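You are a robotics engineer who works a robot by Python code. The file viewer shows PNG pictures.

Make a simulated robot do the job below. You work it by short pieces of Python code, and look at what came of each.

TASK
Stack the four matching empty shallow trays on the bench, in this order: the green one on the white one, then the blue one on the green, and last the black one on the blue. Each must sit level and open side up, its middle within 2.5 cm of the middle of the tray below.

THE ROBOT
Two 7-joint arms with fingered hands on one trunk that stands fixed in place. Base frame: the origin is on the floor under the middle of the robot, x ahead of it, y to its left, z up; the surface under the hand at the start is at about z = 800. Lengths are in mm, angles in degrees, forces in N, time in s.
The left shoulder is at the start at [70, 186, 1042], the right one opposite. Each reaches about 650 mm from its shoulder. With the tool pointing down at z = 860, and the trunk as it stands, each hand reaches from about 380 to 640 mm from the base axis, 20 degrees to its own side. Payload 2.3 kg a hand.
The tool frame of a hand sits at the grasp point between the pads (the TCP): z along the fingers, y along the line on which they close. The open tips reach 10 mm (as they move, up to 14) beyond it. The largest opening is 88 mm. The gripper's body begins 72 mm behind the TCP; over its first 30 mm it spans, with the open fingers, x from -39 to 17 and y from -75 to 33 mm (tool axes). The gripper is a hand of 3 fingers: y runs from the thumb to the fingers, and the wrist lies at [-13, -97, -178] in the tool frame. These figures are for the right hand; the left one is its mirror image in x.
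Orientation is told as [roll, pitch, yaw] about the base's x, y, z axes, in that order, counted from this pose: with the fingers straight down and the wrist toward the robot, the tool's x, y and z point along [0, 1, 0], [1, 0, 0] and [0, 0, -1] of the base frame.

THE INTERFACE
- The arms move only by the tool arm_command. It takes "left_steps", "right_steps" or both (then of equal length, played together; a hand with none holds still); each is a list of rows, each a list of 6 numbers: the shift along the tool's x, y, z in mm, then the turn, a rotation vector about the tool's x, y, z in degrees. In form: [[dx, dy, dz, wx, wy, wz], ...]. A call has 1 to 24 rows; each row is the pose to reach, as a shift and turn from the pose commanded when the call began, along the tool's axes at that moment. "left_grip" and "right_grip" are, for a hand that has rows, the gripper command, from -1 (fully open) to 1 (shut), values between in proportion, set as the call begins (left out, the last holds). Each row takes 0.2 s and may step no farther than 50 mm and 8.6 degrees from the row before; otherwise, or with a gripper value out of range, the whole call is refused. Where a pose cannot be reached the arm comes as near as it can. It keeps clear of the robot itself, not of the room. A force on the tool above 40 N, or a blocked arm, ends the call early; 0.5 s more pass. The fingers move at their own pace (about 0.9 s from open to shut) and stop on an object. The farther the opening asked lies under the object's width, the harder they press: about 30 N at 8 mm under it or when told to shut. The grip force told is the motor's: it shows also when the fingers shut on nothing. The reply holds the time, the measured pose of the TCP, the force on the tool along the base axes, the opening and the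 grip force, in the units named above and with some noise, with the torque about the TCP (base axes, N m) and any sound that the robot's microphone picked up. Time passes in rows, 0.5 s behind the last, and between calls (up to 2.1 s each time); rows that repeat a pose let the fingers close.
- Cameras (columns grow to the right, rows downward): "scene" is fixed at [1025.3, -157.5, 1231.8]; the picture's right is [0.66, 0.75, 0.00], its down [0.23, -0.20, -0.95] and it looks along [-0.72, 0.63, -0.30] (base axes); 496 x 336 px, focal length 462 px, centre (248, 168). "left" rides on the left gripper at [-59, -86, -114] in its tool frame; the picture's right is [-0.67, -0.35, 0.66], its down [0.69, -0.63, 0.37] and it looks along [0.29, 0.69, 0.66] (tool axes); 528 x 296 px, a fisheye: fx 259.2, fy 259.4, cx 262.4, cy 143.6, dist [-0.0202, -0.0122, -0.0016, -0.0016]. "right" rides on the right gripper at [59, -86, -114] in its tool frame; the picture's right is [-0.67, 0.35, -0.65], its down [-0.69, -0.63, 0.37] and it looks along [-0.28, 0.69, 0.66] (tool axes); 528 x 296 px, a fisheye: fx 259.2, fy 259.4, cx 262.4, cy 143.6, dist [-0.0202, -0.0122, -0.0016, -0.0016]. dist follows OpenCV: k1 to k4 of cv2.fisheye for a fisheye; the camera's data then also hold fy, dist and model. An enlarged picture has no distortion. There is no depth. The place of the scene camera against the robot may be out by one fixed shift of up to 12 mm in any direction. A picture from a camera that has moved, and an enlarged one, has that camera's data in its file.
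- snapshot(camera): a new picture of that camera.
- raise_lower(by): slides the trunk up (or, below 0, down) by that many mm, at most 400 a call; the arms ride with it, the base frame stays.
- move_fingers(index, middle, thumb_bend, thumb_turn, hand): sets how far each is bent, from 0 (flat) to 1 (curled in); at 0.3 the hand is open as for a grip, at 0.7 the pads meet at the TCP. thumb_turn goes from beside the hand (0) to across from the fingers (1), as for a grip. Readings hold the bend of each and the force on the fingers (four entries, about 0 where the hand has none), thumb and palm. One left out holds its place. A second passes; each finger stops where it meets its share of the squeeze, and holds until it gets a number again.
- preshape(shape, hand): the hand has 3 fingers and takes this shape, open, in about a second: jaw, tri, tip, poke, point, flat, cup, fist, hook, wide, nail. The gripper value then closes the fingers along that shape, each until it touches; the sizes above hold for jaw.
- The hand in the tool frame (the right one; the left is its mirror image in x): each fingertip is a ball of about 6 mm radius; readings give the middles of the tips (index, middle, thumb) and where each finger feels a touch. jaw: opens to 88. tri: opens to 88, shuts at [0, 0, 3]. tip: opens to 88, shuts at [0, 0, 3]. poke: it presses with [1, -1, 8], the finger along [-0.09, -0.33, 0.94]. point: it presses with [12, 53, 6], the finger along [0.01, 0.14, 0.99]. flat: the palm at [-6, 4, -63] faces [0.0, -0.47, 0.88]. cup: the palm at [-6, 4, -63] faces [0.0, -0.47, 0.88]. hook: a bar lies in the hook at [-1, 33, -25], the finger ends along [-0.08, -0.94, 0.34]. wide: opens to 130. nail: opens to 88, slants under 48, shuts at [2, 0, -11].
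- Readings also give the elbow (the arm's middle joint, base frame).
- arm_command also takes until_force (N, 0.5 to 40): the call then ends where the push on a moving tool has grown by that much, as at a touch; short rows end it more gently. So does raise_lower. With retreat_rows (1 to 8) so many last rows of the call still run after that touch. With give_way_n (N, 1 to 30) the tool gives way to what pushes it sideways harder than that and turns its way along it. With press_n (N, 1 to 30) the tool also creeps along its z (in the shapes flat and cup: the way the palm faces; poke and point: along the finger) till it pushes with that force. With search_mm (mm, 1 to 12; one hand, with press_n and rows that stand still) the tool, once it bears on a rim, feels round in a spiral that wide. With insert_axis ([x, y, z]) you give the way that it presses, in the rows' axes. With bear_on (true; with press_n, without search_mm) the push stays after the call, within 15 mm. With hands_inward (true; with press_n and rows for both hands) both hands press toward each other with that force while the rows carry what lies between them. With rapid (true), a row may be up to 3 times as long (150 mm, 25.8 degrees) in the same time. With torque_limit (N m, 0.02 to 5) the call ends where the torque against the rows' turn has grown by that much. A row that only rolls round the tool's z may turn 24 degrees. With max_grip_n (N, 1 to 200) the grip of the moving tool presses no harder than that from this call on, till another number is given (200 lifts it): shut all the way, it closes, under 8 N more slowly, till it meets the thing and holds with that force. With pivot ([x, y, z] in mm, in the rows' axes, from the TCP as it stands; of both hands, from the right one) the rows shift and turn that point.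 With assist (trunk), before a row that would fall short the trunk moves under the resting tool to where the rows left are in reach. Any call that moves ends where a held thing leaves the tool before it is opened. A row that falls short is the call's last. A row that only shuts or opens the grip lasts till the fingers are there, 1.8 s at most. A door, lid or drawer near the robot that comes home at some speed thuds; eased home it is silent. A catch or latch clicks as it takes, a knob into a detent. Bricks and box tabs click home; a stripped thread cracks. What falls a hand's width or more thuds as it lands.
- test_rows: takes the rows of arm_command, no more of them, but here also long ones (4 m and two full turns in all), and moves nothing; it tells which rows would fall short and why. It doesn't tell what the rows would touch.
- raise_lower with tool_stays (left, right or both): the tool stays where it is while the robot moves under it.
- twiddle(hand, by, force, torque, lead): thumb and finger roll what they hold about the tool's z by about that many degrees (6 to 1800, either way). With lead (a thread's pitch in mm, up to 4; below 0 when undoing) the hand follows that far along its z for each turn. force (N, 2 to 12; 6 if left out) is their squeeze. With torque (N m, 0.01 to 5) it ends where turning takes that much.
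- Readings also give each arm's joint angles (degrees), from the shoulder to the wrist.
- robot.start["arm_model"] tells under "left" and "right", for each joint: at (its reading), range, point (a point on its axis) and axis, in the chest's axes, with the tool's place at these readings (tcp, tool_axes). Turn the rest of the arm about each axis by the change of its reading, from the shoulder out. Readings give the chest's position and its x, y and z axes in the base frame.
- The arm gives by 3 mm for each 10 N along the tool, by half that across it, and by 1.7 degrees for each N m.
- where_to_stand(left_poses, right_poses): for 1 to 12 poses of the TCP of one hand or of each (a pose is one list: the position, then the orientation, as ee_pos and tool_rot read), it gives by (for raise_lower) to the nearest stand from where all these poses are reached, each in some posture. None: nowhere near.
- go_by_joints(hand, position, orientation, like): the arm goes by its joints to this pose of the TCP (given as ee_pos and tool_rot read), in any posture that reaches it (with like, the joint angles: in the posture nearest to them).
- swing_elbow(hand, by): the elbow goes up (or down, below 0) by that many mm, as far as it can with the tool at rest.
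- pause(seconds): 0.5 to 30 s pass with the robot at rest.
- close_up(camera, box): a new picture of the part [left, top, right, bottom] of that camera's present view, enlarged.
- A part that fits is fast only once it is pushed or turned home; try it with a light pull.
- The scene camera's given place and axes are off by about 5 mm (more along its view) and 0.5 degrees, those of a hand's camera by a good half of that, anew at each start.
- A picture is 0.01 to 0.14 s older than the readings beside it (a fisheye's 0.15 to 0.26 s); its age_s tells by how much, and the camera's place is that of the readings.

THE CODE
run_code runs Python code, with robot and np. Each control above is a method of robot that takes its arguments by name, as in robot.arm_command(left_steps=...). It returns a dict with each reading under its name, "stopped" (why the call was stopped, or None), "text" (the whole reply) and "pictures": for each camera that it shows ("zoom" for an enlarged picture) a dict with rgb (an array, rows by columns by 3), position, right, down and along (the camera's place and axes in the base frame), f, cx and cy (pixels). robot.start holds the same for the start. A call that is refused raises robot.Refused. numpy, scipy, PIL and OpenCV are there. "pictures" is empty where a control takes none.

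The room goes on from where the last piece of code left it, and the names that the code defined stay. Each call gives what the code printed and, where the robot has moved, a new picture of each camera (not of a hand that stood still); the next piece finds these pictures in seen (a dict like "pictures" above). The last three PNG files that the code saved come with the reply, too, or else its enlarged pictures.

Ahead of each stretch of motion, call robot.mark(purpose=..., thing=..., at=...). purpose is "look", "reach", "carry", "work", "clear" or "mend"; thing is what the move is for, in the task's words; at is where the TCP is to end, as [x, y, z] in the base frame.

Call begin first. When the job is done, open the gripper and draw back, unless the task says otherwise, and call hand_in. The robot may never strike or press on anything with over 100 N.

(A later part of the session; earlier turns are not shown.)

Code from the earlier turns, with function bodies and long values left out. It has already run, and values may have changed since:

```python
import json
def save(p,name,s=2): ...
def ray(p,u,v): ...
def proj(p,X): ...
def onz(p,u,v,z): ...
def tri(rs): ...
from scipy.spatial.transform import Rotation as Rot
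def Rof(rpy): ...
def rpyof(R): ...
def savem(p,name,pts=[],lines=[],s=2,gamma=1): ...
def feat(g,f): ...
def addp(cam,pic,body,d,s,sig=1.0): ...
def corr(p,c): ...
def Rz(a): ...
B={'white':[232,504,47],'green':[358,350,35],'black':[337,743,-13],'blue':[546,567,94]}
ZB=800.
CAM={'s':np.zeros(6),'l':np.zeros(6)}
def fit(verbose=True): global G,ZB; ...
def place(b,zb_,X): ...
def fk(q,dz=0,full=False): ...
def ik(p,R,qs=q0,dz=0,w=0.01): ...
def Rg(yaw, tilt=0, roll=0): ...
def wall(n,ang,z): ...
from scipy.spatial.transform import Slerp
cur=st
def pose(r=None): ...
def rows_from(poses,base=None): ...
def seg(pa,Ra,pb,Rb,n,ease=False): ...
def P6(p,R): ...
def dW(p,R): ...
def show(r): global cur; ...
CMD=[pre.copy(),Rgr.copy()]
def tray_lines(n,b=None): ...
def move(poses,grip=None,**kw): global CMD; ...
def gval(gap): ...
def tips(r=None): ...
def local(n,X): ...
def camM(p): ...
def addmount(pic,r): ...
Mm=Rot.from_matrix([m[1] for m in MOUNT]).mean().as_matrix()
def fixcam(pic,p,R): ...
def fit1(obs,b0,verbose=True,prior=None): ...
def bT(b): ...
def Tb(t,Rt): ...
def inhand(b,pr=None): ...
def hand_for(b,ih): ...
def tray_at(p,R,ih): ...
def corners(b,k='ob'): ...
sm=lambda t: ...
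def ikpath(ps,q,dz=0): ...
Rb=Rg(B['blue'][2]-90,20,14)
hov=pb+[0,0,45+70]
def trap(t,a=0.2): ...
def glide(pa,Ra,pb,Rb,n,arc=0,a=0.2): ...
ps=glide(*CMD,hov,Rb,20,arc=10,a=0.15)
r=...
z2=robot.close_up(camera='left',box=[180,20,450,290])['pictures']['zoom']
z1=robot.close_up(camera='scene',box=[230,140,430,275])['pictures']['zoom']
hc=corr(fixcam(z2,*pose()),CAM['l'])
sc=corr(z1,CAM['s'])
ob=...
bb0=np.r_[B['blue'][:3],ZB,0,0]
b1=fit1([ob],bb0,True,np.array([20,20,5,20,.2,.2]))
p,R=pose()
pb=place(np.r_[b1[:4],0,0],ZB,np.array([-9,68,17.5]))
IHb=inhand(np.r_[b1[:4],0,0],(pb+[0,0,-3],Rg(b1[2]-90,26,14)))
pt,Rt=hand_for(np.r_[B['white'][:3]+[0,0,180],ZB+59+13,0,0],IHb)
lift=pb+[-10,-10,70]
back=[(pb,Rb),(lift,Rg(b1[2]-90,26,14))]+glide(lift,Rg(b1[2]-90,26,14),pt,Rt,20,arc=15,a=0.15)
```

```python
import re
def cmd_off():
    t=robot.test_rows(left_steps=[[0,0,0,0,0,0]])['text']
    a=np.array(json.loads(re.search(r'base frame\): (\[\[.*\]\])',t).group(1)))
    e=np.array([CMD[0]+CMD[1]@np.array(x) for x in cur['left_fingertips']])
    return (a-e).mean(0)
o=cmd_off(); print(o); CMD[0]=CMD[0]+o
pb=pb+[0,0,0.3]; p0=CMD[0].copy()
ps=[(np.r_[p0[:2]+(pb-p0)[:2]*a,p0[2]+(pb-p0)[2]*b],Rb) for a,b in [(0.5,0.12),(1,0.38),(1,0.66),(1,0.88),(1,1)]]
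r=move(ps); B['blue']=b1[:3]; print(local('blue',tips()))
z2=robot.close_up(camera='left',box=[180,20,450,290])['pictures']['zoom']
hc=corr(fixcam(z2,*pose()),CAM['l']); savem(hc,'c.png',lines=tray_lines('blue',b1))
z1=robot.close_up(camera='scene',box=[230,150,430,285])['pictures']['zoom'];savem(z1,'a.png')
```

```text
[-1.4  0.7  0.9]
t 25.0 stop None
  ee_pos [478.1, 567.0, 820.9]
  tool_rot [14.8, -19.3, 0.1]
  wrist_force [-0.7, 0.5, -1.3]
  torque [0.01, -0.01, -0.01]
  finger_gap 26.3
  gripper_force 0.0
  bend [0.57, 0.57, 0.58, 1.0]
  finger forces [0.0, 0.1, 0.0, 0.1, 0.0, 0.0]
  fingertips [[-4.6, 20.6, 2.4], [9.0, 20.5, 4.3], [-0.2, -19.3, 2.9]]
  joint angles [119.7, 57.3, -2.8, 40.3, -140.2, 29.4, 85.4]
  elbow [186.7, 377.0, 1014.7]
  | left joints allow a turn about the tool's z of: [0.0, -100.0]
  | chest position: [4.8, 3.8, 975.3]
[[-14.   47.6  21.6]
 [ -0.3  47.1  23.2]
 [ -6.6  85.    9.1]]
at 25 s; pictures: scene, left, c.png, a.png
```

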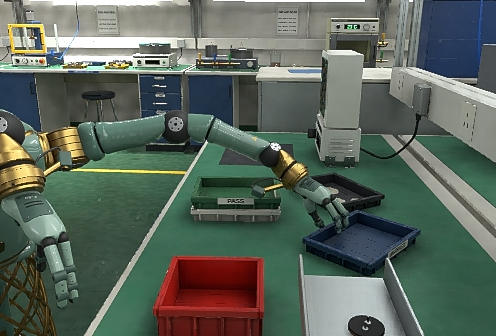

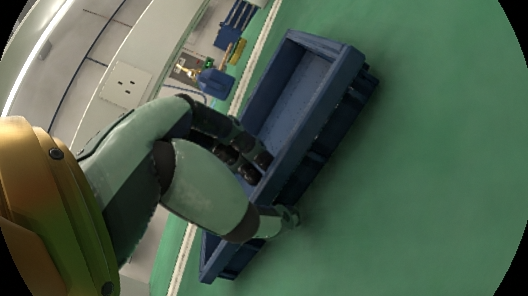

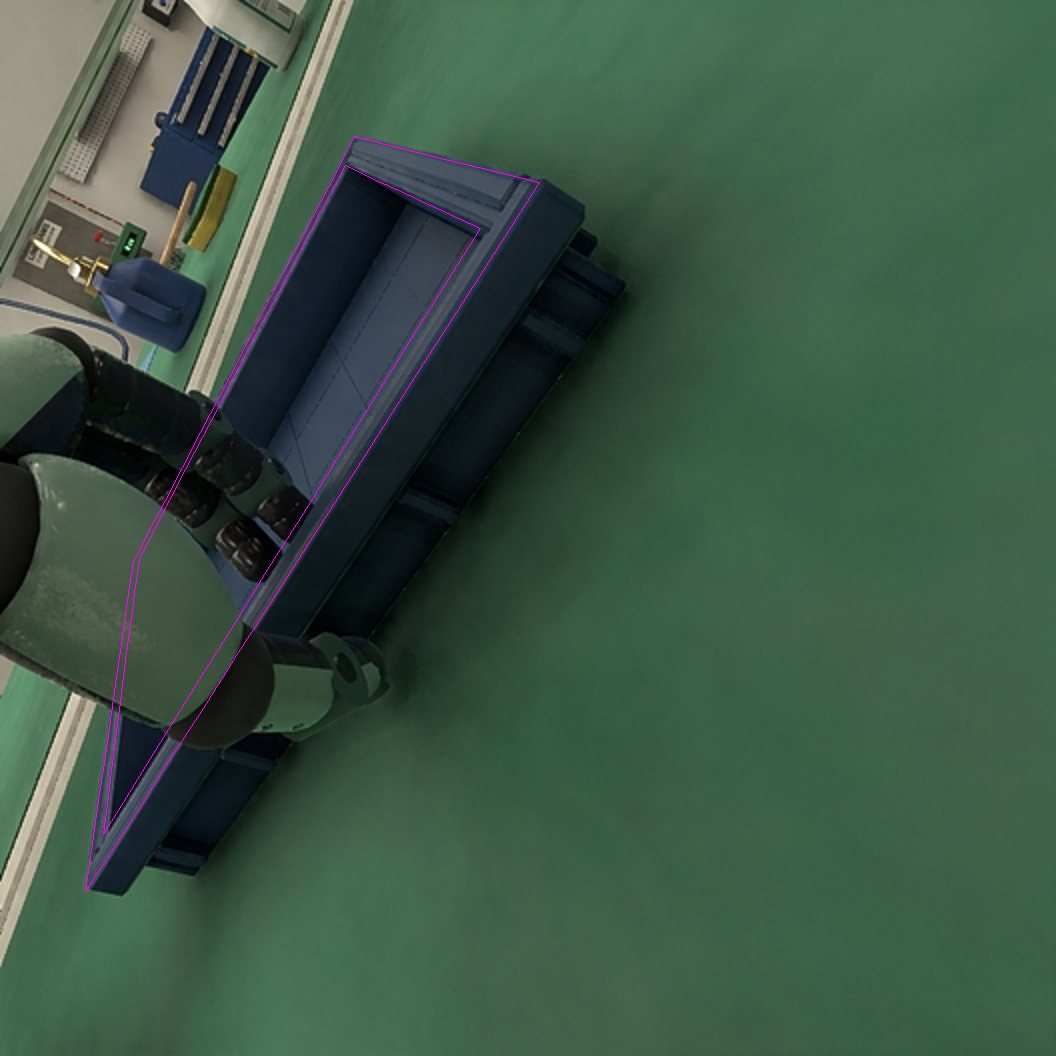

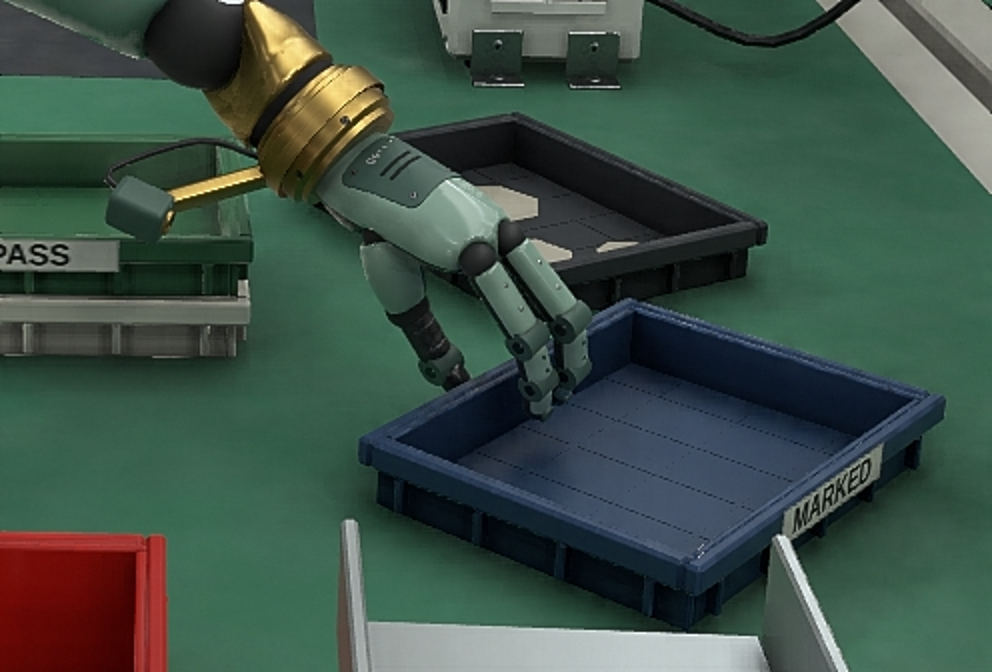

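```python
p1=CMD[0]+[0,0,-0.8]
r=move([(p1,Rb)]*5,1.0)
ff=r['left_finger forces']
if r['stopped'] is None and ff[4]>1 and r['left_finger_gap']>1:
    robot.mark(purpose='carry',thing='blue tray',at=list(map(float,pt)))
    ps=[(p1+np.array([-8,-8,0])*a+[0,0,z],Rg(b1[2]-90,20+6*a,14)) for z,a in [(2,0),(8,0.1),(20,0.35),(36,0.65),(50,0.9),(56,1)]]
    r=move(ps)
z2=robot.close_up(camera='left',box=[150,20,420,290])['pictures']['zoom']
z1=robot.close_up(camera='scene',box=[280,165,430,267])['pictures']['zoom']
hc=corr(fixcam(z2,*pose()),CAM['l']); sc=corr(z1,CAM['s']); bb=tray_at(*pose(),IHb); print(bb)
savem(hc,'c.png',lines=tray_lines('blue',bb));savem(sc,'a.png',lines=tray_lines('blue',bb))
```

```text
t 27.1 stop None
  ee_pos [478.2, 566.7, 818.8]
  tool_rot [14.8, -19.7, 0.0]
  wrist_force [-0.4, -0.7, 0.8]
  torque [0.04, -0.16, -0.07]
  finger_gap 2.0
  gripper_force 29.9
  bend [0.71, 0.71, 0.68, 1.0]
  finger forces [17.5, 10.0, 0.0, 0.1, 29.8, 0.0]
  fingertips [[-5.5, 4.0, 3.2], [9.7, 5.2, 2.7], [-0.9, -6.3, 1.3]]
  joint angles [119.6, 57.8, -2.0, 40.8, -139.9, 29.0, 84.4]
  elbow [186.1, 379.5, 1016.0]
  | left_mean force: [-0.16, -0.29, 0.52]
  | left_touch: [[-5.2, 1.7, 1.7], [10.0, 1.7, 2.4], [0.2, -5.6, -4.4]]
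  | right_mean force: [0.03, -0.04, -0.03]
  | left joints allow a turn about the tool's z of: [0.0, -100.0]
  | chest position: [4.4, 3.4, 975.3]
t 28.7 stop None
  ee_pos [469.2, 558.1, 875.2]
  tool_rot [15.4, -25.1, -2.0]
  wrist_force [-0.4, 0.5, -1.2]
  torque [0.0, 0.09, 0.02]
  finger_gap 1.7
  gripper_force 30.3
  bend [0.71, 0.7, 0.68, 1.0]
  finger forces [18.2, 11.1, 0.0, 0.0, 31.2, 0.0]
  fingertips [[-5.5, 4.0, 3.2], [9.7, 5.2, 2.7], [0.3, -5.5, 1.1]]
  joint angles [144.9, 59.3, -13.6, 55.3, -142.6, 25.5, 79.8]
  elbow [154.0, 388.4, 1053.4]
  | left_touch: [[-4.7, 1.3, 1.1], [10.2, 2.0, 1.7], [0.1, -4.2, 0.0]]
  | left joints allow a turn about the tool's z of: [10.0, -120.0]
  | chest position: [4.8, 4.1, 975.3]
[536.2 572.6  94.7 860.6   0.1   0.1]
at 29 s; pictures: scene, left, c.png, a.png
```

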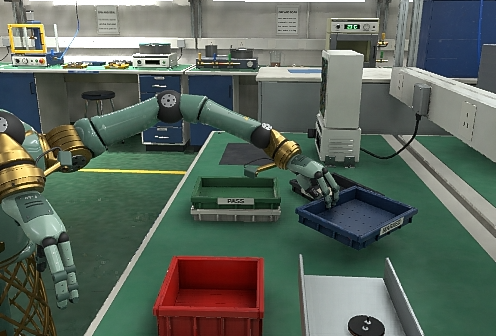

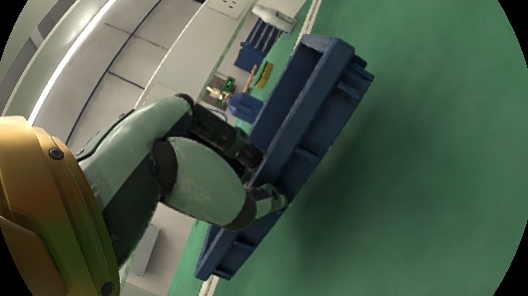

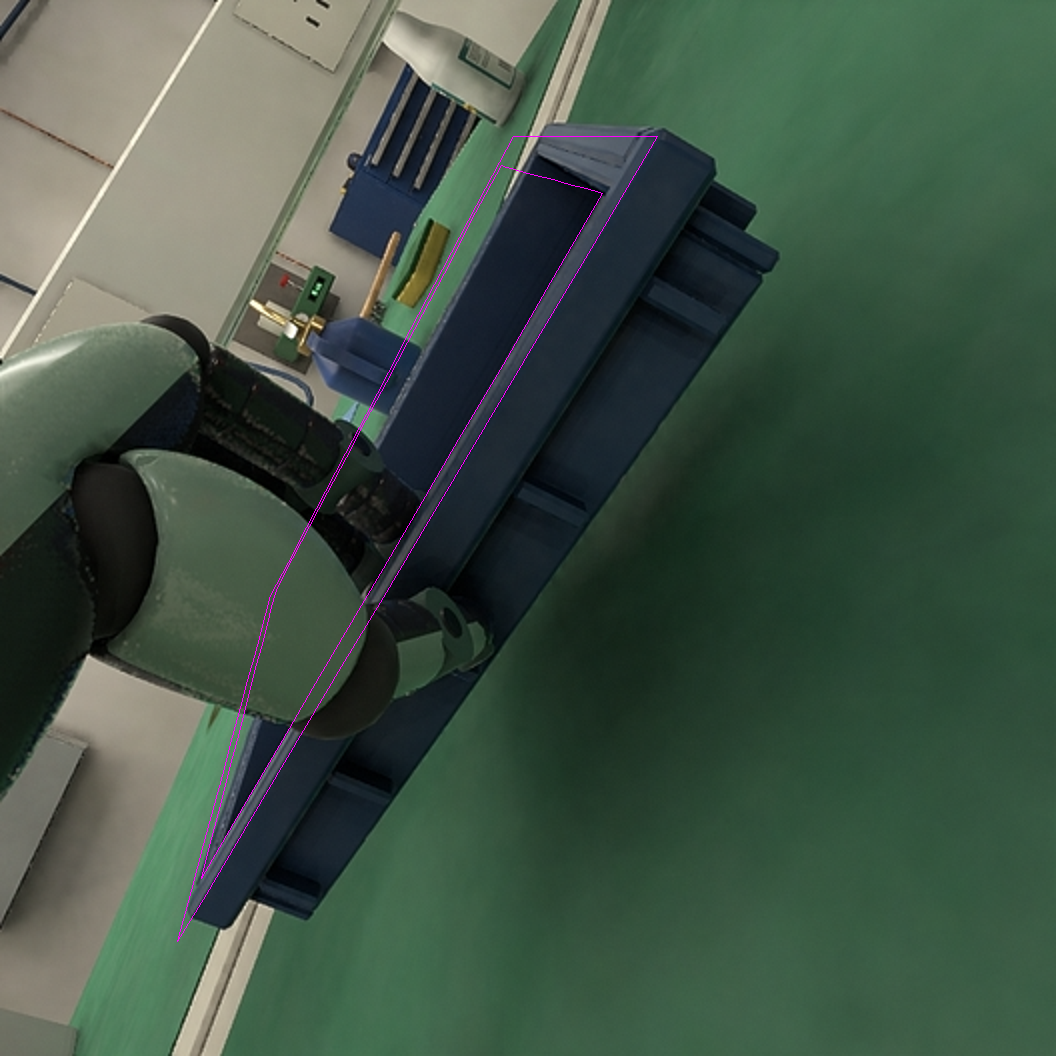

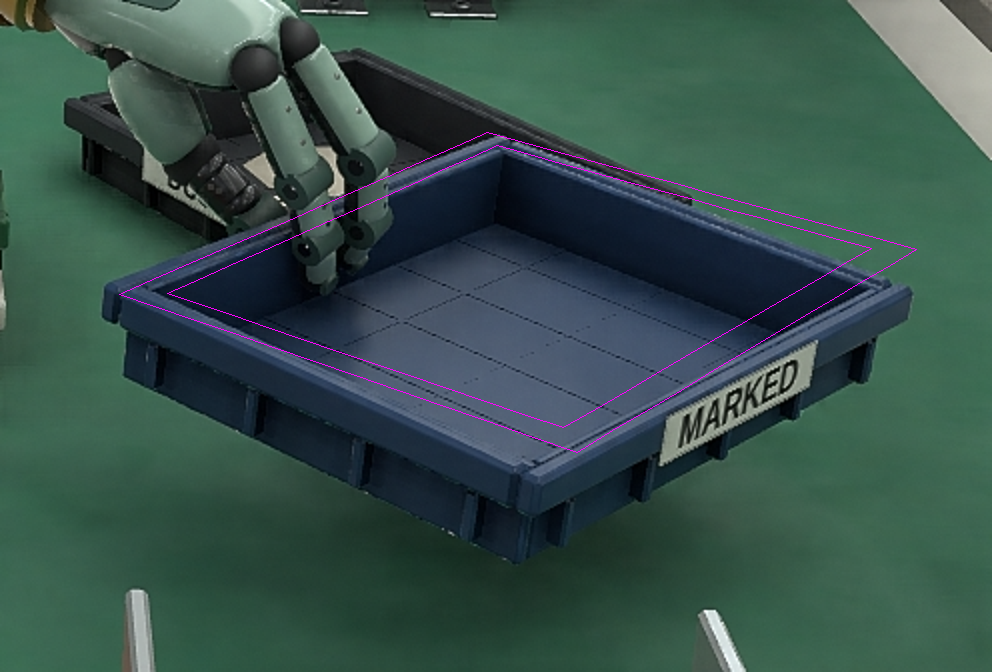

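```python
ohb={('it',-1,-1):(538,153),('ot',-1,-1):(548,124),('ot',-1,1):(664,128),('ob',-1,1):(778,258),('ob',1,1):(308,918),('ot',1,1):(190,914),('it',-1,1):(606,190)}
osb={('ot',-1,1):(102,287),('it',1,1):(502,150),('if',1,1):(494,222),('ob',-1,1):(123,374),('ob',-1,-1):(515,563),('ot',1,-1):(912,288),('ot',-1,-1):(537,484)}
print(fit1([(hc,ohb,2,1.5)],bb,False),fit1([(sc,osb,2,1)],bb,False))
bh=fit1([(hc,ohb,2,1.5),(sc,osb,2,1)],bb); print(bh)
IH=inhand(bh)
STK=np.array([236.5,514.0,47.6])
pt,Rt=hand_for(np.r_[STK+[0,0,180],ZB+59+13,0,0],IH);print(pt,rpyof(Rt),dW(pt,Rt))
def carry(pt,Rt,n,arc,IH,lev=0.3):
    p0,Ra=CMD; b0=tray_at(p0,Ra,IH); b1_=tray_at(pt,Rt,IH)
    b1_[2]=b0[2]+((b1_[2]-b0[2]+180)%360-180)
    out=[]
    for i in range(1,n+1):
        t=i/n; a=trap(t,0.15); b=b0+(b1_-b0)*a
        b[4:]=b0[4:]*(1-sm(t/lev))
        p,R=hand_for(b,IH)
        pp=p0+(pt-p0)*a; pp[2]+=arc*np.sin(np.pi*t**0.8)
        out.append((pp,R))
    return out
ps=carry(pt,Rt,20,24,IH)
for (p,R),(q,e) in zip(ps,ikpath(ps,np.array(cur['left_joint angles']),-68)):
    b=tray_at(p,R,IH); print(p,b,corners(b)[:,2].min().round(),q.round(),round(e,1))
print(robot.test_rows(left_steps=rows_from(ps+[(pt+[0,0,-16],Rt)]))['text'])
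```

```text
[535.3 567.6  91.2 856.    3.8   0.9] [533.9 567.1  92.  856.7   3.7   0.4]
    ('it', -1, -1) [-0.4  0.9]
    ('ot', -1, -1) [1.6 0.3]
    ('ot', -1, 1) [0.3 0.1]
    ('ob', -1, 1) [ 1.7 -1.4]
    ('ob', 1, 1) [-1.9  3.1]
    ('ot', 1, 1) [-2.2  4.1]
    ('it', -1, 1) [ 2.7 -1.3]
    ('ot', -1, 1) [ 0.7 -0.9]
    ('it', 1, 1) [2.1 1.2]
    ('if', 1, 1) [ 1.  -0.3]
    ('ob', -1, 1) [ 0.5 -0.4]
    ('ob', -1, -1) [ 0.1 -0.7]
    ('ot', 1, -1) [0.7 1.8]
    ('ot', -1, -1) [-0.4 -0.2]
[534.  567.7  91.7 856.4   3.8   0.6]
[290.6 475.2 889.2] [ 16.4 -28.8 133.5] 412.04263058345066
[468.2 557.7 881.5] [532.8 568.8  93.  863.1   3.4   0.5] 858.0 [ 144.   58.  -14.   54. -142.   25.   82.] 0.0
[462.9 555.2 886.6] [526.8 570.9  97.  869.    2.7   0.4] 865.0 [ 152.   58.  -17.   63. -142.   16.   80.] 0.0
[454.1 551.2 891.1] [516.  574.2 103.6 874.5   1.8   0.3] 872.0 [ 162.   58.  -20.   74. -142.    2.   79.] 0.0
[443.6 546.3 895. ] [501.9 577.8 111.6 879.5   1.    0.1] 878.0 [ 167.   55.  -23.   85. -156.  -12.   99.] 0.2
[433.  541.4 898.2] [486.5 580.9 119.6 883.5   0.3   0. ] 883.0 [ 167.   50.  -24.   92. -153.  -23.  105.] 0.0
[422.5 536.5 900.8] [470.  583.1 127.6 886.4   0.    0. ] 886.0 [ 165.   45.  -23.   97. -146.  -32.  107.] 0.0
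[411.9 531.6 902.8] [452.5 584.3 135.6 888.3   0.    0. ] 888.0 [ 162.   40.  -22.  100. -138.  -40.  109.] 0.0
[401.4 526.7 904.1] [434.3 584.6 143.6 889.7   0.    0. ] 890.0 [ 159.   36.  -19.  101. -129.  -48.  110.] 0.0
[390.8 521.8 904.9] [415.3 583.7 151.6 890.5   0.    0. ] 891.0 [ 156.   33.  -17.  101. -120.  -54.  110.] 0.0
[380.3 516.9 905.2] [395.9 581.6 159.6 890.8   0.    0. ] 891.0 [ 153.   31.  -14.   99. -112.  -61.  111.] 0.0
[369.7 512.  905.1] [376.2 578.2 167.6 890.6   0.    0. ] 891.0 [ 150.   29.  -12.   96. -104.  -67.  111.] 0.0
[359.2 507.1 904.5] [356.4 573.6 175.6 890.    0.    0. ] 890.0 [147.  28. -10.  92. -97. -73. 111.] 0.0
[348.6 502.2 903.5] [ 336.6  567.7 -176.4  889.1    0.     0. ] 889.0 [143.  27.  -8.  88. -91. -79. 111.] 0.0
[338.1 497.3 902.2] [ 317.1  560.5 -168.4  887.8    0.     0. ] 888.0 [140.  26.  -7.  82. -85. -85. 111.] 0.0
[327.6 492.4 900.6] [ 297.9  552.  -160.4  886.2    0.     0. ] 886.0 [136.  26.  -6.  77. -80. -90. 111.] 0.0
[317.  487.5 898.8] [ 279.4  542.4 -152.4  884.4    0.     0. ] 884.0 [133.  27.  -6.  71. -75. -96. 111.] 0.0
[306.5 482.6 896.9] [ 261.6  531.8 -144.4  882.4    0.     0. ] 882.0 [ 129.   27.   -5.   64.  -71. -101.  112.] 0.0
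[297.7 478.5 894.6] [ 247.4  522.1 -137.7  880.2    0.     0. ] 880.0 [ 126.   28.   -5.   59.  -68. -106.  112.] 0.0
[292.4 476.  892.1] [ 239.2  516.1 -133.7  877.6    0.     0. ] 878.0 [ 124.   29.   -5.   55.  -66. -109.  112.] 0.0
[290.6 475.2 889.2] [ 236.5  514.  -132.4  874.8    0.     0. ] 875.0 [ 123.   29.   -5.   54.  -65. -109.  113.] 0.0
every row is in reach
left fingertips at the last pose, as now bent (base frame): [[290.0, 482.0, 871.0], [280.0, 471.0, 875.0], [294.0, 471.0, 869.0]]
at 29 s; pictures: scene
```

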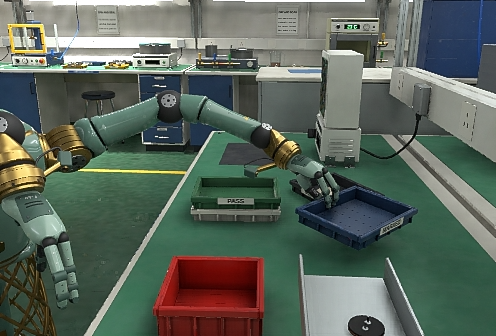

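```python
r=move(ps)
z2=robot.close_up(camera='left',box=[150,20,420,290])['pictures']['zoom']
z1=robot.close_up(camera='scene',box=[175,148,295,229])['pictures']['zoom']
hc=corr(fixcam(z2,*pose()),CAM['l']); sc=corr(z1,CAM['s']); bb=tray_at(*pose(),IH); print(bb)
bg=np.r_[STK,ZB+29.5,0,0]
savem(hc,'c.png',lines=tray_lines('blue',bb)+tray_lines('blue',bg));savem(sc,'a.png',lines=tray_lines('blue',bb))
```

```text
t 33.8 stop None
  ee_pos [290.0, 476.3, 889.7]
  tool_rot [16.3, -29.0, 133.5]
  wrist_force [-0.3, 0.6, -1.7]
  torque [-0.05, -0.07, -0.02]
  finger_gap 1.8
  gripper_force 29.8
  bend [0.71, 0.7, 0.68, 1.0]
  finger forces [17.7, 11.5, 0.1, 0.0, 31.8, 0.0]
  fingertips [[-5.1, 3.3, 2.2], [9.7, 5.2, 2.7], [0.3, -5.5, 1.1]]
  joint angles [125.2, 26.4, -10.1, 58.2, -60.6, -106.2, 113.8]
  elbow [251.0, 292.1, 1073.5]
  | left_touch: [[-4.0, 2.0, 0.7], [9.7, 2.8, 1.5], [-0.1, -2.0, 0.3]]
  | left joints allow a turn about the tool's z of: [180.0, -10.0]
  | chest position: [5.2, 3.9, 975.6]
[ 235.8  515.1 -132.4  875.5   -0.2    0.1]
at 34 s; pictures: scene, left, c.png, a.png
```

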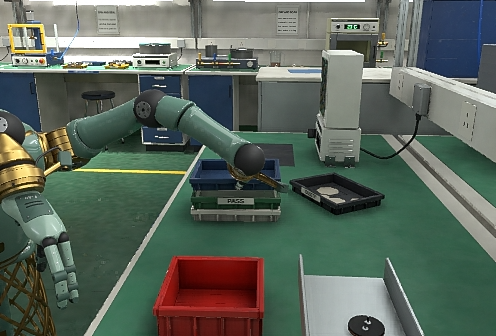

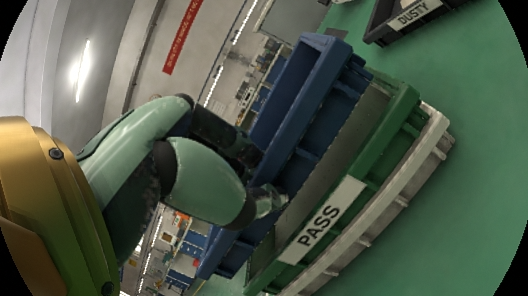

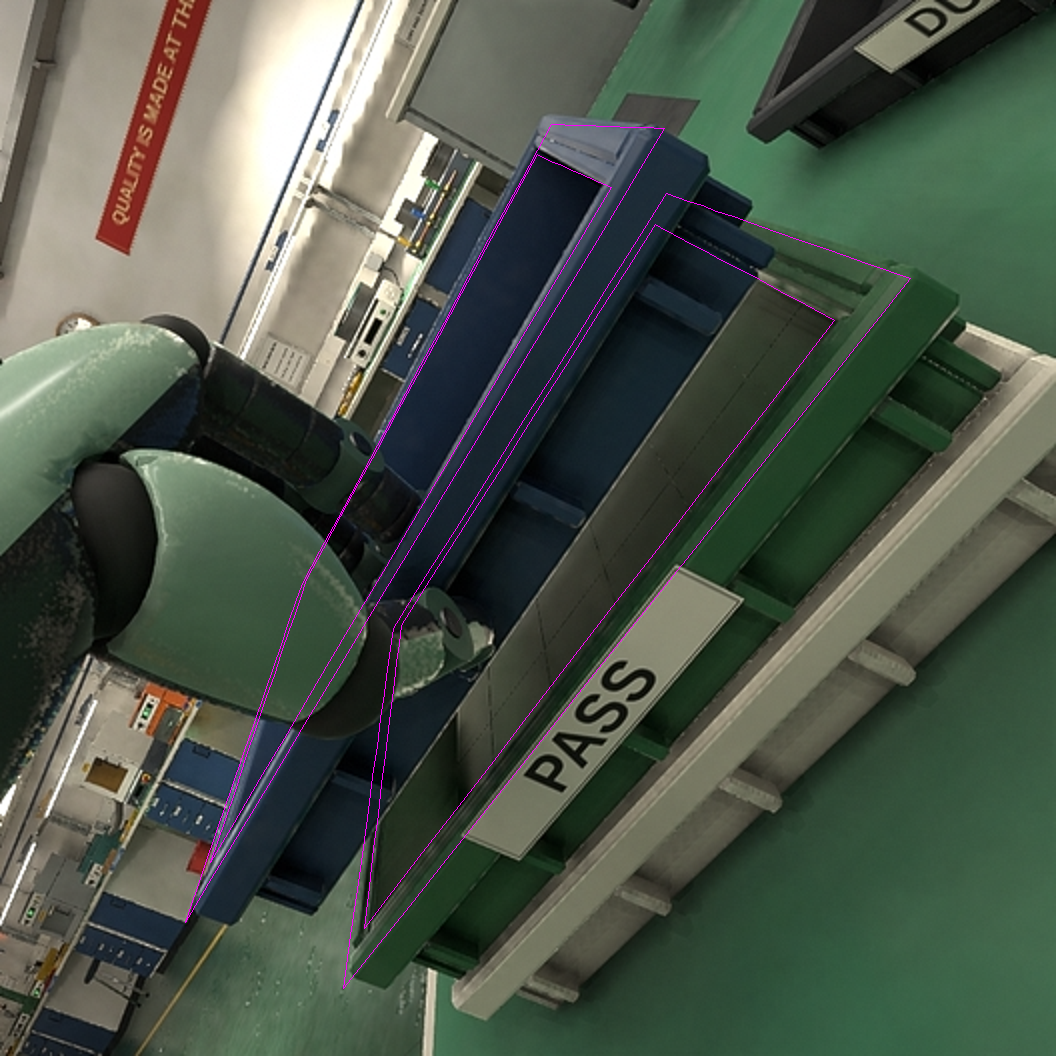

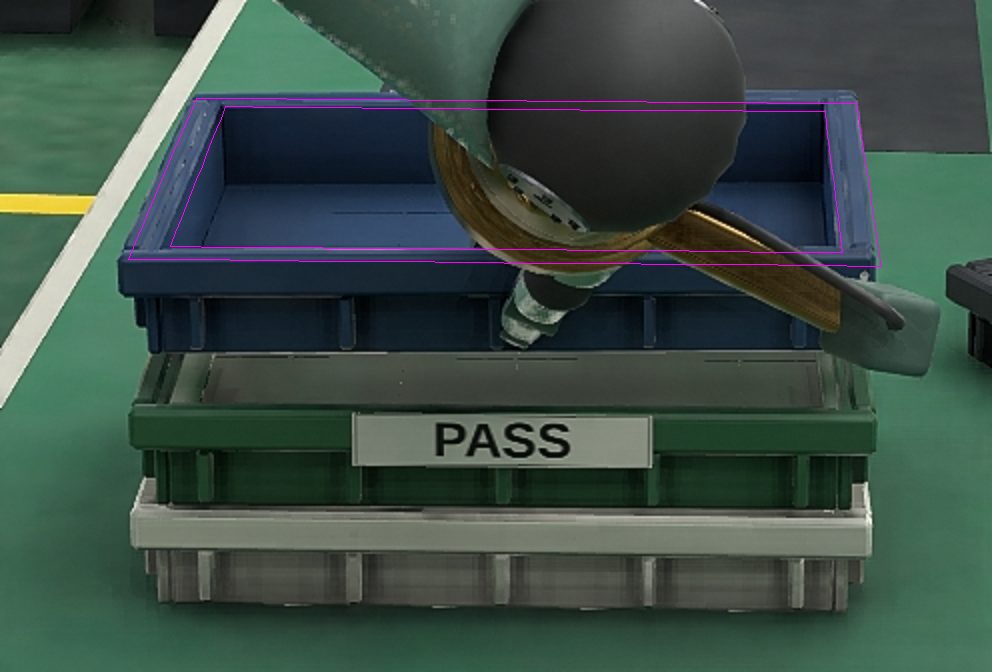

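```python
def flip(b): b=np.array(b,float); return np.r_[b[:2],(b[2]+180+180)%360-180,b[3],-b[4],-b[5]]
bbf=flip(bb)
oA=(hc,{('it',1,1):(534,148),('ot',1,1):(546,116),('ot',1,-1):(656,124),('ob',1,-1):(773,256),('ob',-1,-1):(313,913),('ot',-1,-1):(196,909)},2,1.5)
oB=(hc,{('ob',1,-1):(1001,381),('ob',-1,-1):(462,978),('ot',1,-1):(912,265),('ot',-1,-1):(350,972)},2,1.5)
sA=(sc,{('ob',-1,-1):(148,352),('ot',-1,-1):(118,259),('it',-1,1):(222,103),('if',-1,1):(225,183),('it',1,1):(826,104),('ot',1,1):(856,92),('ot',-1,1):(194,93),('ot',1,-1):(876,262)},2,1)
sB=(sc,{('ob',-1,-1):(156,502),('ob',1,-1):(851,509),('ot',-1,-1):(129,412),('ot',1,-1):(877,419)},2,1)
def rel(oA,oB,sA,sB,bA,bB):
    pr=np.array([20,20,5,20,.2,.2])
    out=[]
    for nm,a,b,p in [('hand',[oA],[oB],pr),('scene',[sA],[sB],np.array([20,20,5,1,.2,.2])),('both',[oA,sA],[oB,sB],pr)]:
        g=fit1(a,bA,False); w=fit1(b,bB,False,p)
        print(nm,g,w,'rel',(bT(g)[0]-bT(w)[0])@Rz(w[2]),round(g[2]-w[2],2)); out.append((g,w))
    return out
o=rel(oA,oB,sA,sB,bbf,bg)
print(pose()[0]-CMD[0],cmd_off())
```

```text
hand [234.4 517.3  46.7 875.6   0.7  -0.8] [235.2 516.7  47.6 830.7  -0.   -0. ] rel [-0.1  1.  44.9] -0.91
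scene [241.2 509.2  46.9 879.2   0.6  -0.8] [238.  511.8  47.9 833.3  -0.    0. ] rel [ 0.2 -4.1 45.9] -1.04
both [233.2 516.9  47.3 875.6   0.9  -0.6] [235.5 516.2  47.3 831.3  -0.   -0.1] rel [-1.   2.2 44.3] 0.01
[-0.6  1.1  0.5] [ 0.3 -0.2 -0.4]
at 34 s; pictures: scene
```

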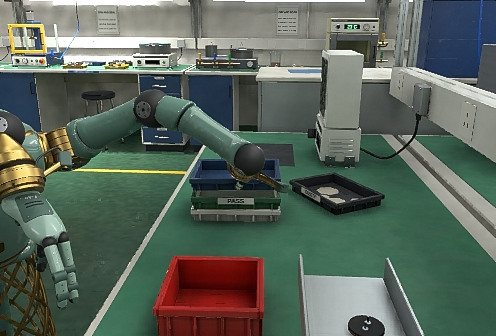

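```python
g,w=o[0]
IH2=inhand(g); pm,Rm=pose()
pe,Re=hand_for(np.r_[w[:3],g[3],0,0],IH2)
dp=pe-pm; dR=Re@Rm.T; print(dp,Rot.from_matrix(dR).as_rotvec(degrees=True))
p1=CMD[0]+dp; Rc=dR@CMD[1]
gap=g[3]-w[3]-29.5
r=move([(p1+[0,0,-z],Rc) for z in (4,8.5,gap-3,gap-1,gap+0.5,gap+2,gap+3.5)],until_force=3)
z2=robot.close_up(camera='left',box=[170,20,440,290])['pictures']['zoom']
z1=robot.close_up(camera='scene',box=[175,148,295,229])['pictures']['zoom']
savem(z2,'c.png');savem(z1,'a.png'); print(tray_at(*pose(),IH2),w)
```

```text
[1.4 0.6 0.7] [-1.1  0.1  0.9]
t 35.7 stop stopped in row 7 (left hand): the force on the tool changed by as much as was asked; the commanded pose now lies on the row's line, as far along as the tool got
  ee_pos [293.2, 475.6, 875.0]
  tool_rot [17.1, -28.0, 134.3]
  wrist_force [0.5, 0.4, -0.2]
  torque [-0.06, -0.09, -0.01]
  finger_gap 1.9
  gripper_force 30.4
  bend [0.71, 0.7, 0.68, 1.0]
  finger forces [17.4, 11.6, 0.0, 0.0, 31.7, 0.0]
  fingertips [[-5.1, 3.3, 2.2], [9.0, 4.3, 3.6], [0.3, -5.5, 1.1]]
  joint angles [121.1, 24.5, -14.6, 54.5, -54.3, -103.9, 111.2]
  elbow [256.7, 286.2, 1059.4]
  | left_touch: [[-4.9, 1.3, 0.9], [9.5, 3.3, 2.0], [0.5, -3.7, 0.8]]
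  | left joints allow a turn about the tool's z of: [180.0, -10.0]
  | chest position: [6.0, 2.3, 972.5]
  | stopped in row 7 (left hand): the force on the tool changed by as much as was asked; the commanded pose now lies on the row's line, as far along as the tool got
[236.8 515.2  47.9 859.9  -0.3  -0.1] [235.2 516.7  47.6 830.7  -0.   -0. ]
at 36 s; pictures: scene, left, c.png, a.png
```

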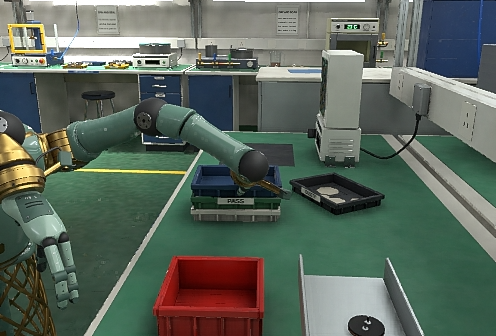

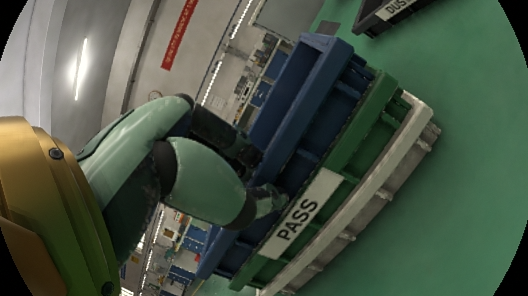

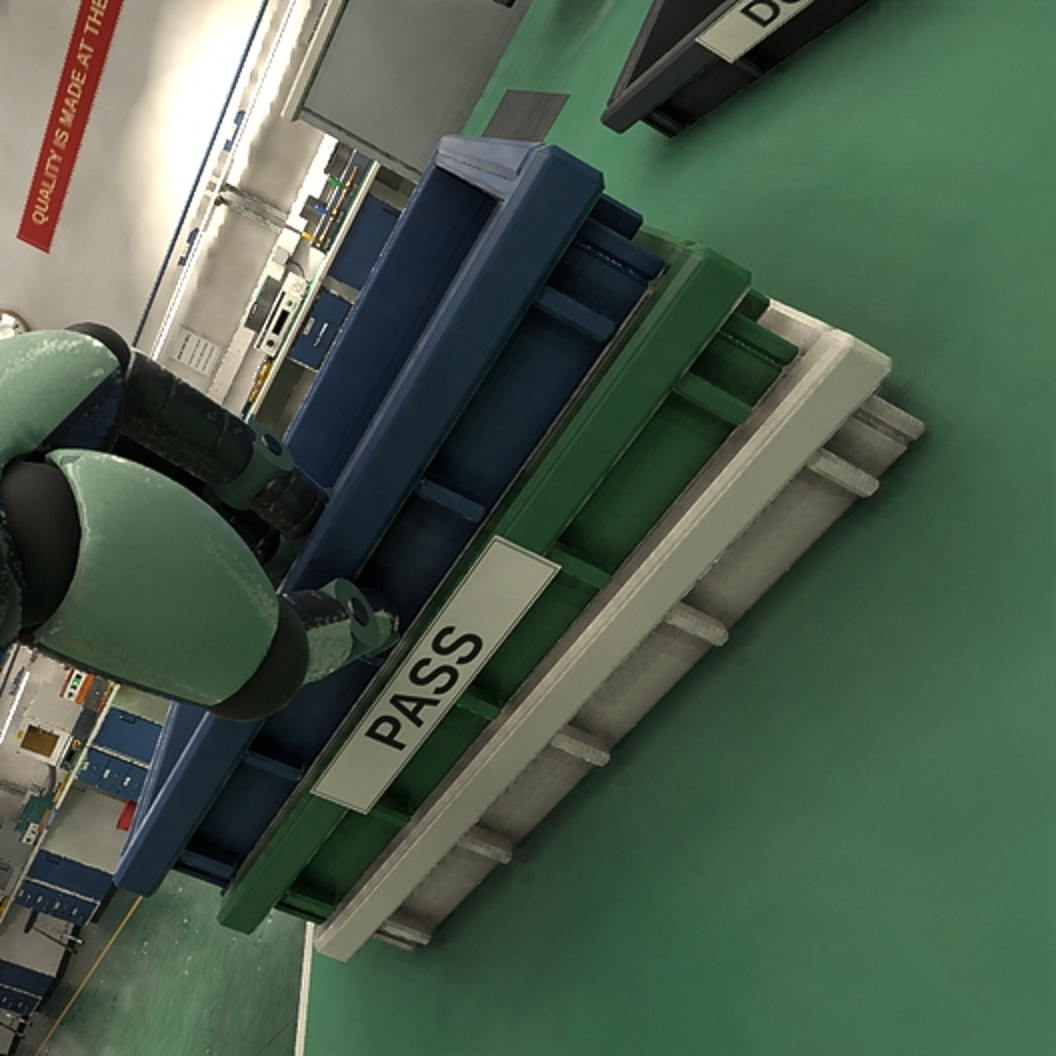

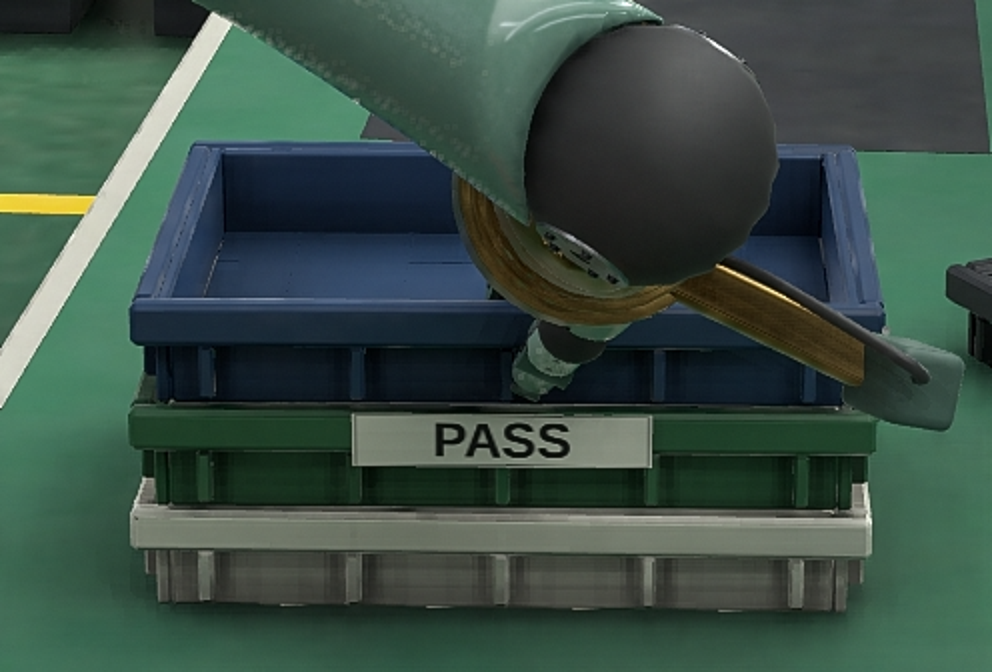

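```python
p1,Rc=CMD[0].copy(),CMD[1].copy()
robot.mark(purpose='clear',thing='blue tray',at=list(map(float,p1+[0,0,50])))
r=move([(p1+[0,0,z],Rc) for z in (0,0.5,2,4,14,32,50)],gval(34))
z2=robot.close_up(camera='left',box=[215,10,490,285])['pictures']['zoom']
z1=robot.close_up(camera='scene',box=[175,148,295,229])['pictures']['zoom']
hc=corr(fixcam(z2,*pose()),CAM['l']); sc=corr(z1,CAM['s']); bg=np.r_[STK,ZB+59,0,0]
savem(hc,'c.png',lines=tray_lines('blue',bg)+tray_lines('black'));savem(sc,'a.png',lines=tray_lines('blue',bg))
ax=np.array([0,0.608,0.794]); e1=np.array([1.,0,0]); e2=np.cross(ax,e1); W0=np.array([13,-97,-178.])
HP=[W0+ax*s+rr*(np.cos(f)*e1+np.sin(f)*e2) for s,rr in [(0,31),(20,31),(40,32),(50,35),(60,35.5),(70,35.5),(84,34),(95,22),(110,24)] for f in np.linspace(0,2*np.pi,48,endpoint=False)]
HP+=[np.array([-59,-86,-114.])+Mm@np.array([a,b,c]) for a in (-14,14) for b in (-14,14) for c in (0,-32)]
HP+=[np.array([x,y,z]) for x in (-12,14) for y,z in [(-55,-95),(-52,-70),(-50,-45),(-45,-25),(-36,-8),(-24,9)]]
HP=np.array(HP)
def clear(p,R,top=ZB+89):
    X=(p+HP@R.T-[STK[0],STK[1],0])@Rz(STK[2])
    d=np.c_[np.abs(X[:,0])-100,np.abs(X[:,1])-75,X[:,2]-top]
    dd=np.linalg.norm(np.maximum(d,0),axis=1)+np.minimum(d.max(1),0)
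    return round(dd.min(),1),int(dd.argmin())
for off in (9,15,20):
  for tl,rl in [(8,0),(10,0),(12,0),(10,-5),(10,5)]:
    pk=place(B['black'],ZB,np.array([off,-68,17.5])); Rk=Rg(B['black'][2]+90,tl,rl)
    print(off,tl,rl,round(dW(pk,Rk)),clear(pk,Rk),robot.test_rows(left_steps=rows_from([(pk+[0,0,95],Rk),(pk,Rk)]))['text'].split('\n')[0][:130])
```

```text
t 38.6 stop None
  ee_pos [293.1, 475.3, 924.7]
  tool_rot [17.2, -28.1, 134.3]
  wrist_force [-0.3, 0.5, 0.0]
  torque [0.0, 0.02, 0.02]
  finger_gap 33.1
  gripper_force 0.2
  bend [0.55, 0.55, 0.55, 1.0]
  finger forces [0.1, 0.0, 0.0, 0.0, 0.1, 0.0]
  fingertips [[-5.2, 23.5, 3.6], [9.4, 22.9, 3.2], [0.2, -23.6, 2.5]]
  joint angles [125.9, 21.4, -20.7, 51.0, -52.7, -107.1, 102.5]
  elbow [255.2, 276.2, 1078.1]
  | left joints allow a turn about the tool's z of: [170.0, -10.0]
  | chest position: [5.8, 1.9, 972.8]
9 8 0 442 (np.float64(10.2), 326) left hand would fall short: row 1 (row 1: the arm is stretched; short by 11.0 mm and 3.0 degrees; another posture of the arm reach
9 10 0 437 (np.float64(6.5), 326) left hand would fall short: row 1 (row 1: the arm is stretched; short by 4.0 mm and 1.0 degrees; another posture of the arm reache
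9 12 0 431 (np.float64(2.8), 325) every row is in reach
9 10 -5 433 (np.float64(3.6), 325) every row is in reach
9 10 5 441 (np.float64(9.5), 326) left hand would fall short: row 1 (row 1: the arm is stretched; short by 9.0 mm and 3.0 degrees; another posture of the arm reache
15 8 0 444 (np.float64(11.9), 326) left hand would fall short: row 1 (row 1: the arm is stretched; short by 14.0 mm and 4.0 degrees; another posture of the arm reach
15 10 0 438 (np.float64(8.0), 326) left hand would fall short: row 1 (row 1: the arm is stretched; short by 6.0 mm and 2.0 degrees; another posture of the arm reache
15 12 0 433 (np.float64(4.2), 326) every row is in reach
15 10 -5 434 (np.float64(4.3), 326) every row is in reach
15 10 5 443 (np.float64(11.5), 326) left hand would fall short: row 1 (row 1: the arm is stretched; short by 12.0 mm and 3.0 degrees; another posture of the arm reach
20 8 0 445 (np.float64(13.5), 327) left hand would fall short: row 1 (row 1: the arm is stretched; short by 16.0 mm and 5.0 degrees; another posture of the arm reach
20 10 0 440 (np.float64(9.6), 327) left hand would fall short: row 1 (row 1: the arm is stretched; short by 8.0 mm and 2.0 degrees; another posture of the arm reache
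20 12 0 435 (np.float64(5.8), 327) every row is in reach
20 10 -5 436 (np.float64(5.6), 327) every row is in reach
20 10 5 444 (np.float64(13.4), 327) left hand would fall short: row 1 (row 1: the arm is stretched; short by 15.0 mm and 4.0 degrees; another posture of the arm reach
at 39 s; pictures: scene, left, c.png, a.png
```

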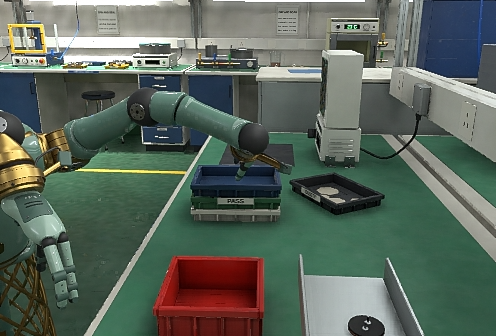

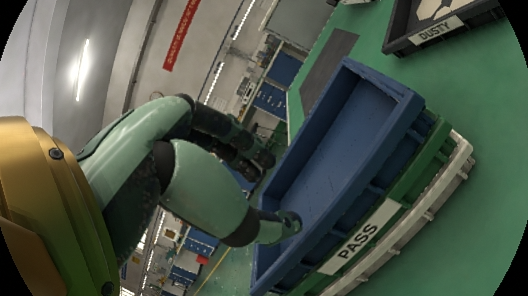

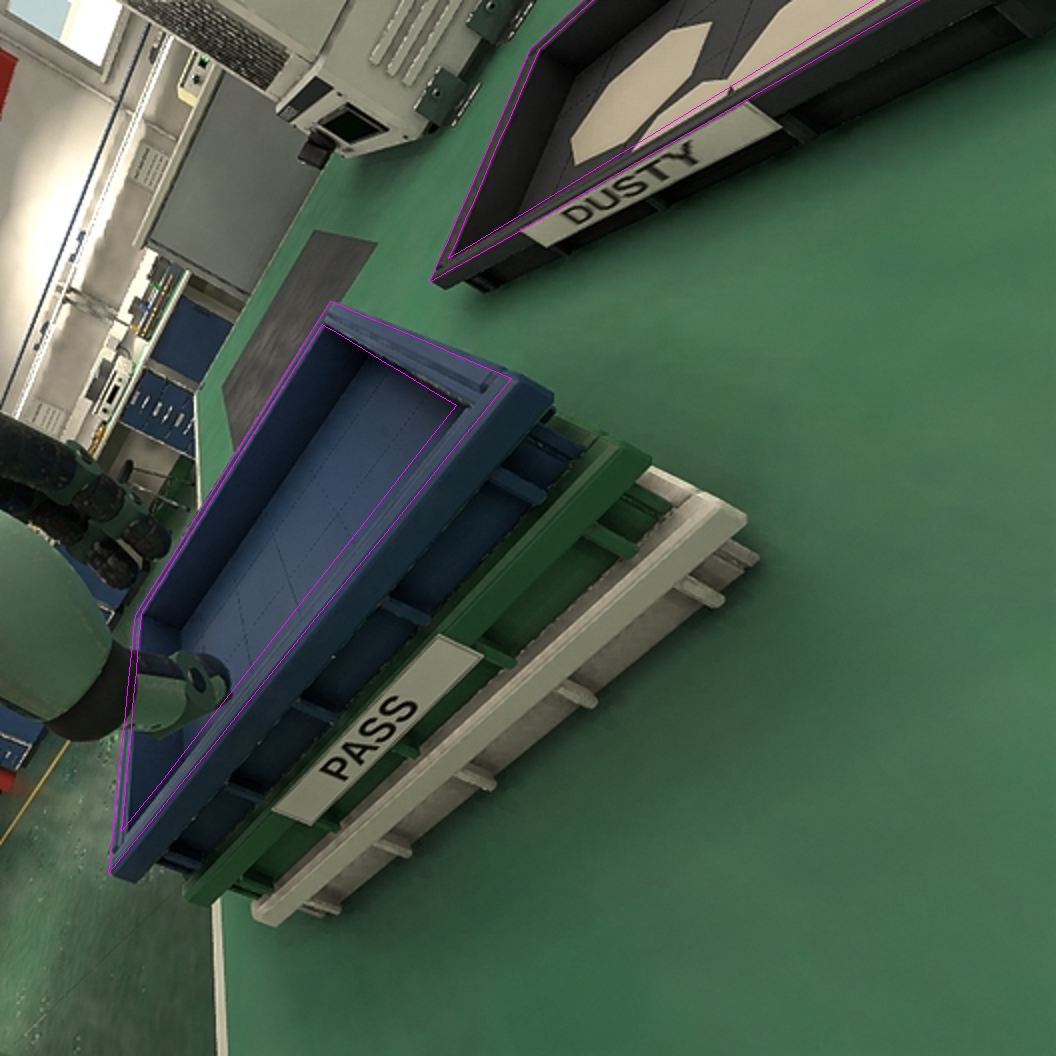

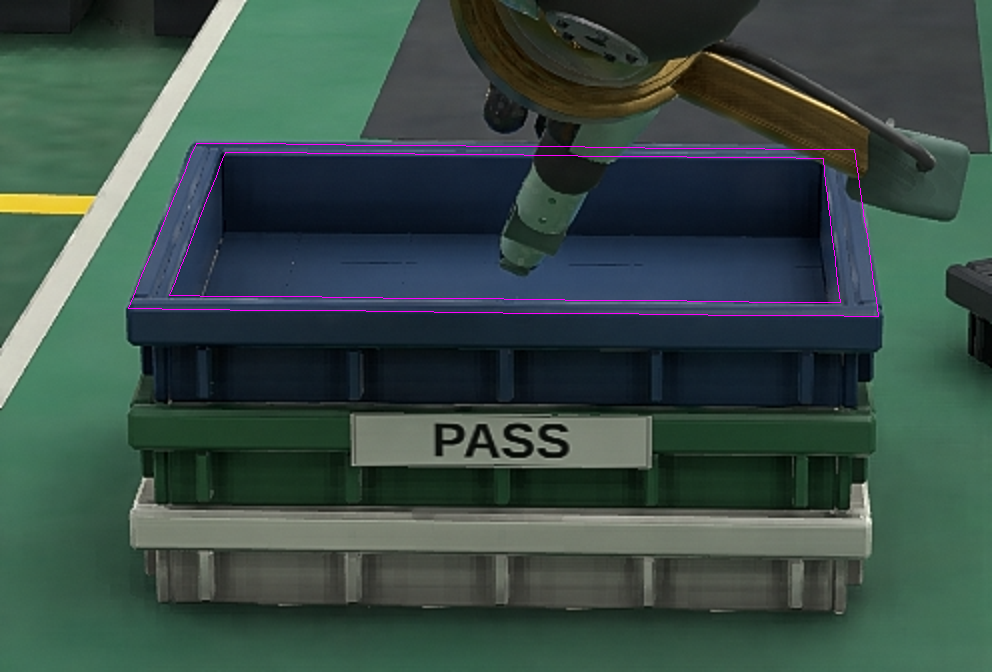

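```python
res=[]
for off in (8,14,20,26):
  for tl in (8,10,12,14):
    for rl in (-5,0,5,10):
      for dy in (-5,0,5):
        pk=place(B['black'],ZB,np.array([off,-68,11.2+10.9*np.sin(np.radians(tl))+3.2])); Rk=Rg(B['black'][2]+90+dy,tl,rl)
        d=dW(pk,Rk)
        if d<442.5: res.append((clear(pk,Rk)[0],round(d,1),off,tl,rl,dy,pk,Rk))
res.sort(key=lambda x:-x[0])
for x in res[:22]:
    pk,Rk=x[6:]
    print(x[:6],robot.test_rows(left_steps=rows_from([(pk+[0,0,95],Rg(B['black'][2]+90,22,0)),(pk,Rk)]))['text'].split('\n')[0][:110])
```

```text
(np.float64(11.5), np.float64(442.4), 14, 10, 10, -5) every row is in reach
(np.float64(11.1), np.float64(441.6), 26, 10, 0, 0) every row is in reach
(np.float64(11.1), np.float64(441.0), 26, 12, 10, -5) every row is in reach
(np.float64(11.0), np.float64(441.0), 26, 12, 5, 0) every row is in reach
(np.float64(10.9), np.float64(441.0), 20, 10, 5, -5) every row is in reach
(np.float64(10.4), np.float64(442.2), 14, 10, 5, 0) every row is in reach
(np.float64(10.2), np.float64(438.9), 20, 12, 10, -5) every row is in reach
(np.float64(10.1), np.float64(441.5), 14, 12, 10, 0) every row is in reach
(np.float64(10.1), np.float64(439.8), 26, 10, 0, -5) every row is in reach
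(np.float64(9.9), np.float64(437.6), 26, 12, 5, -5) every row is in reach
(np.float64(9.4), np.float64(442.0), 14, 8, 0, -5) every row is in reach
(np.float64(9.3), np.float64(440.5), 8, 10, 10, -5) every row is in reach
(np.float64(9.3), np.float64(439.7), 26, 12, 0, 5) every row is in reach
(np.float64(9.1), np.float64(438.9), 20, 12, 5, 0) every row is in reach
(np.float64(9.0), np.float64(442.3), 20, 8, -5, 5) every row is in reach
(np.float64(8.9), np.float64(440.6), 26, 14, 10, 0) every row is in reach
(np.float64(8.8), np.float64(439.2), 14, 10, 5, -5) every row is in reach
(np.float64(8.8), np.float64(441.3), 14, 12, 5, 5) every row is in reach
(np.float64(8.8), np.float64(439.8), 20, 10, 0, 0) every row is in reach
(np.float64(8.6), np.float64(441.7), 8, 8, 0, 0) every row is in reach
(np.float64(8.6), np.float64(440.7), 26, 14, 5, 5) every row is in reach
(np.float64(8.4), np.float64(442.2), 14, 14, 10, 5) every row is in reach
at 39 s; pictures: scene
```

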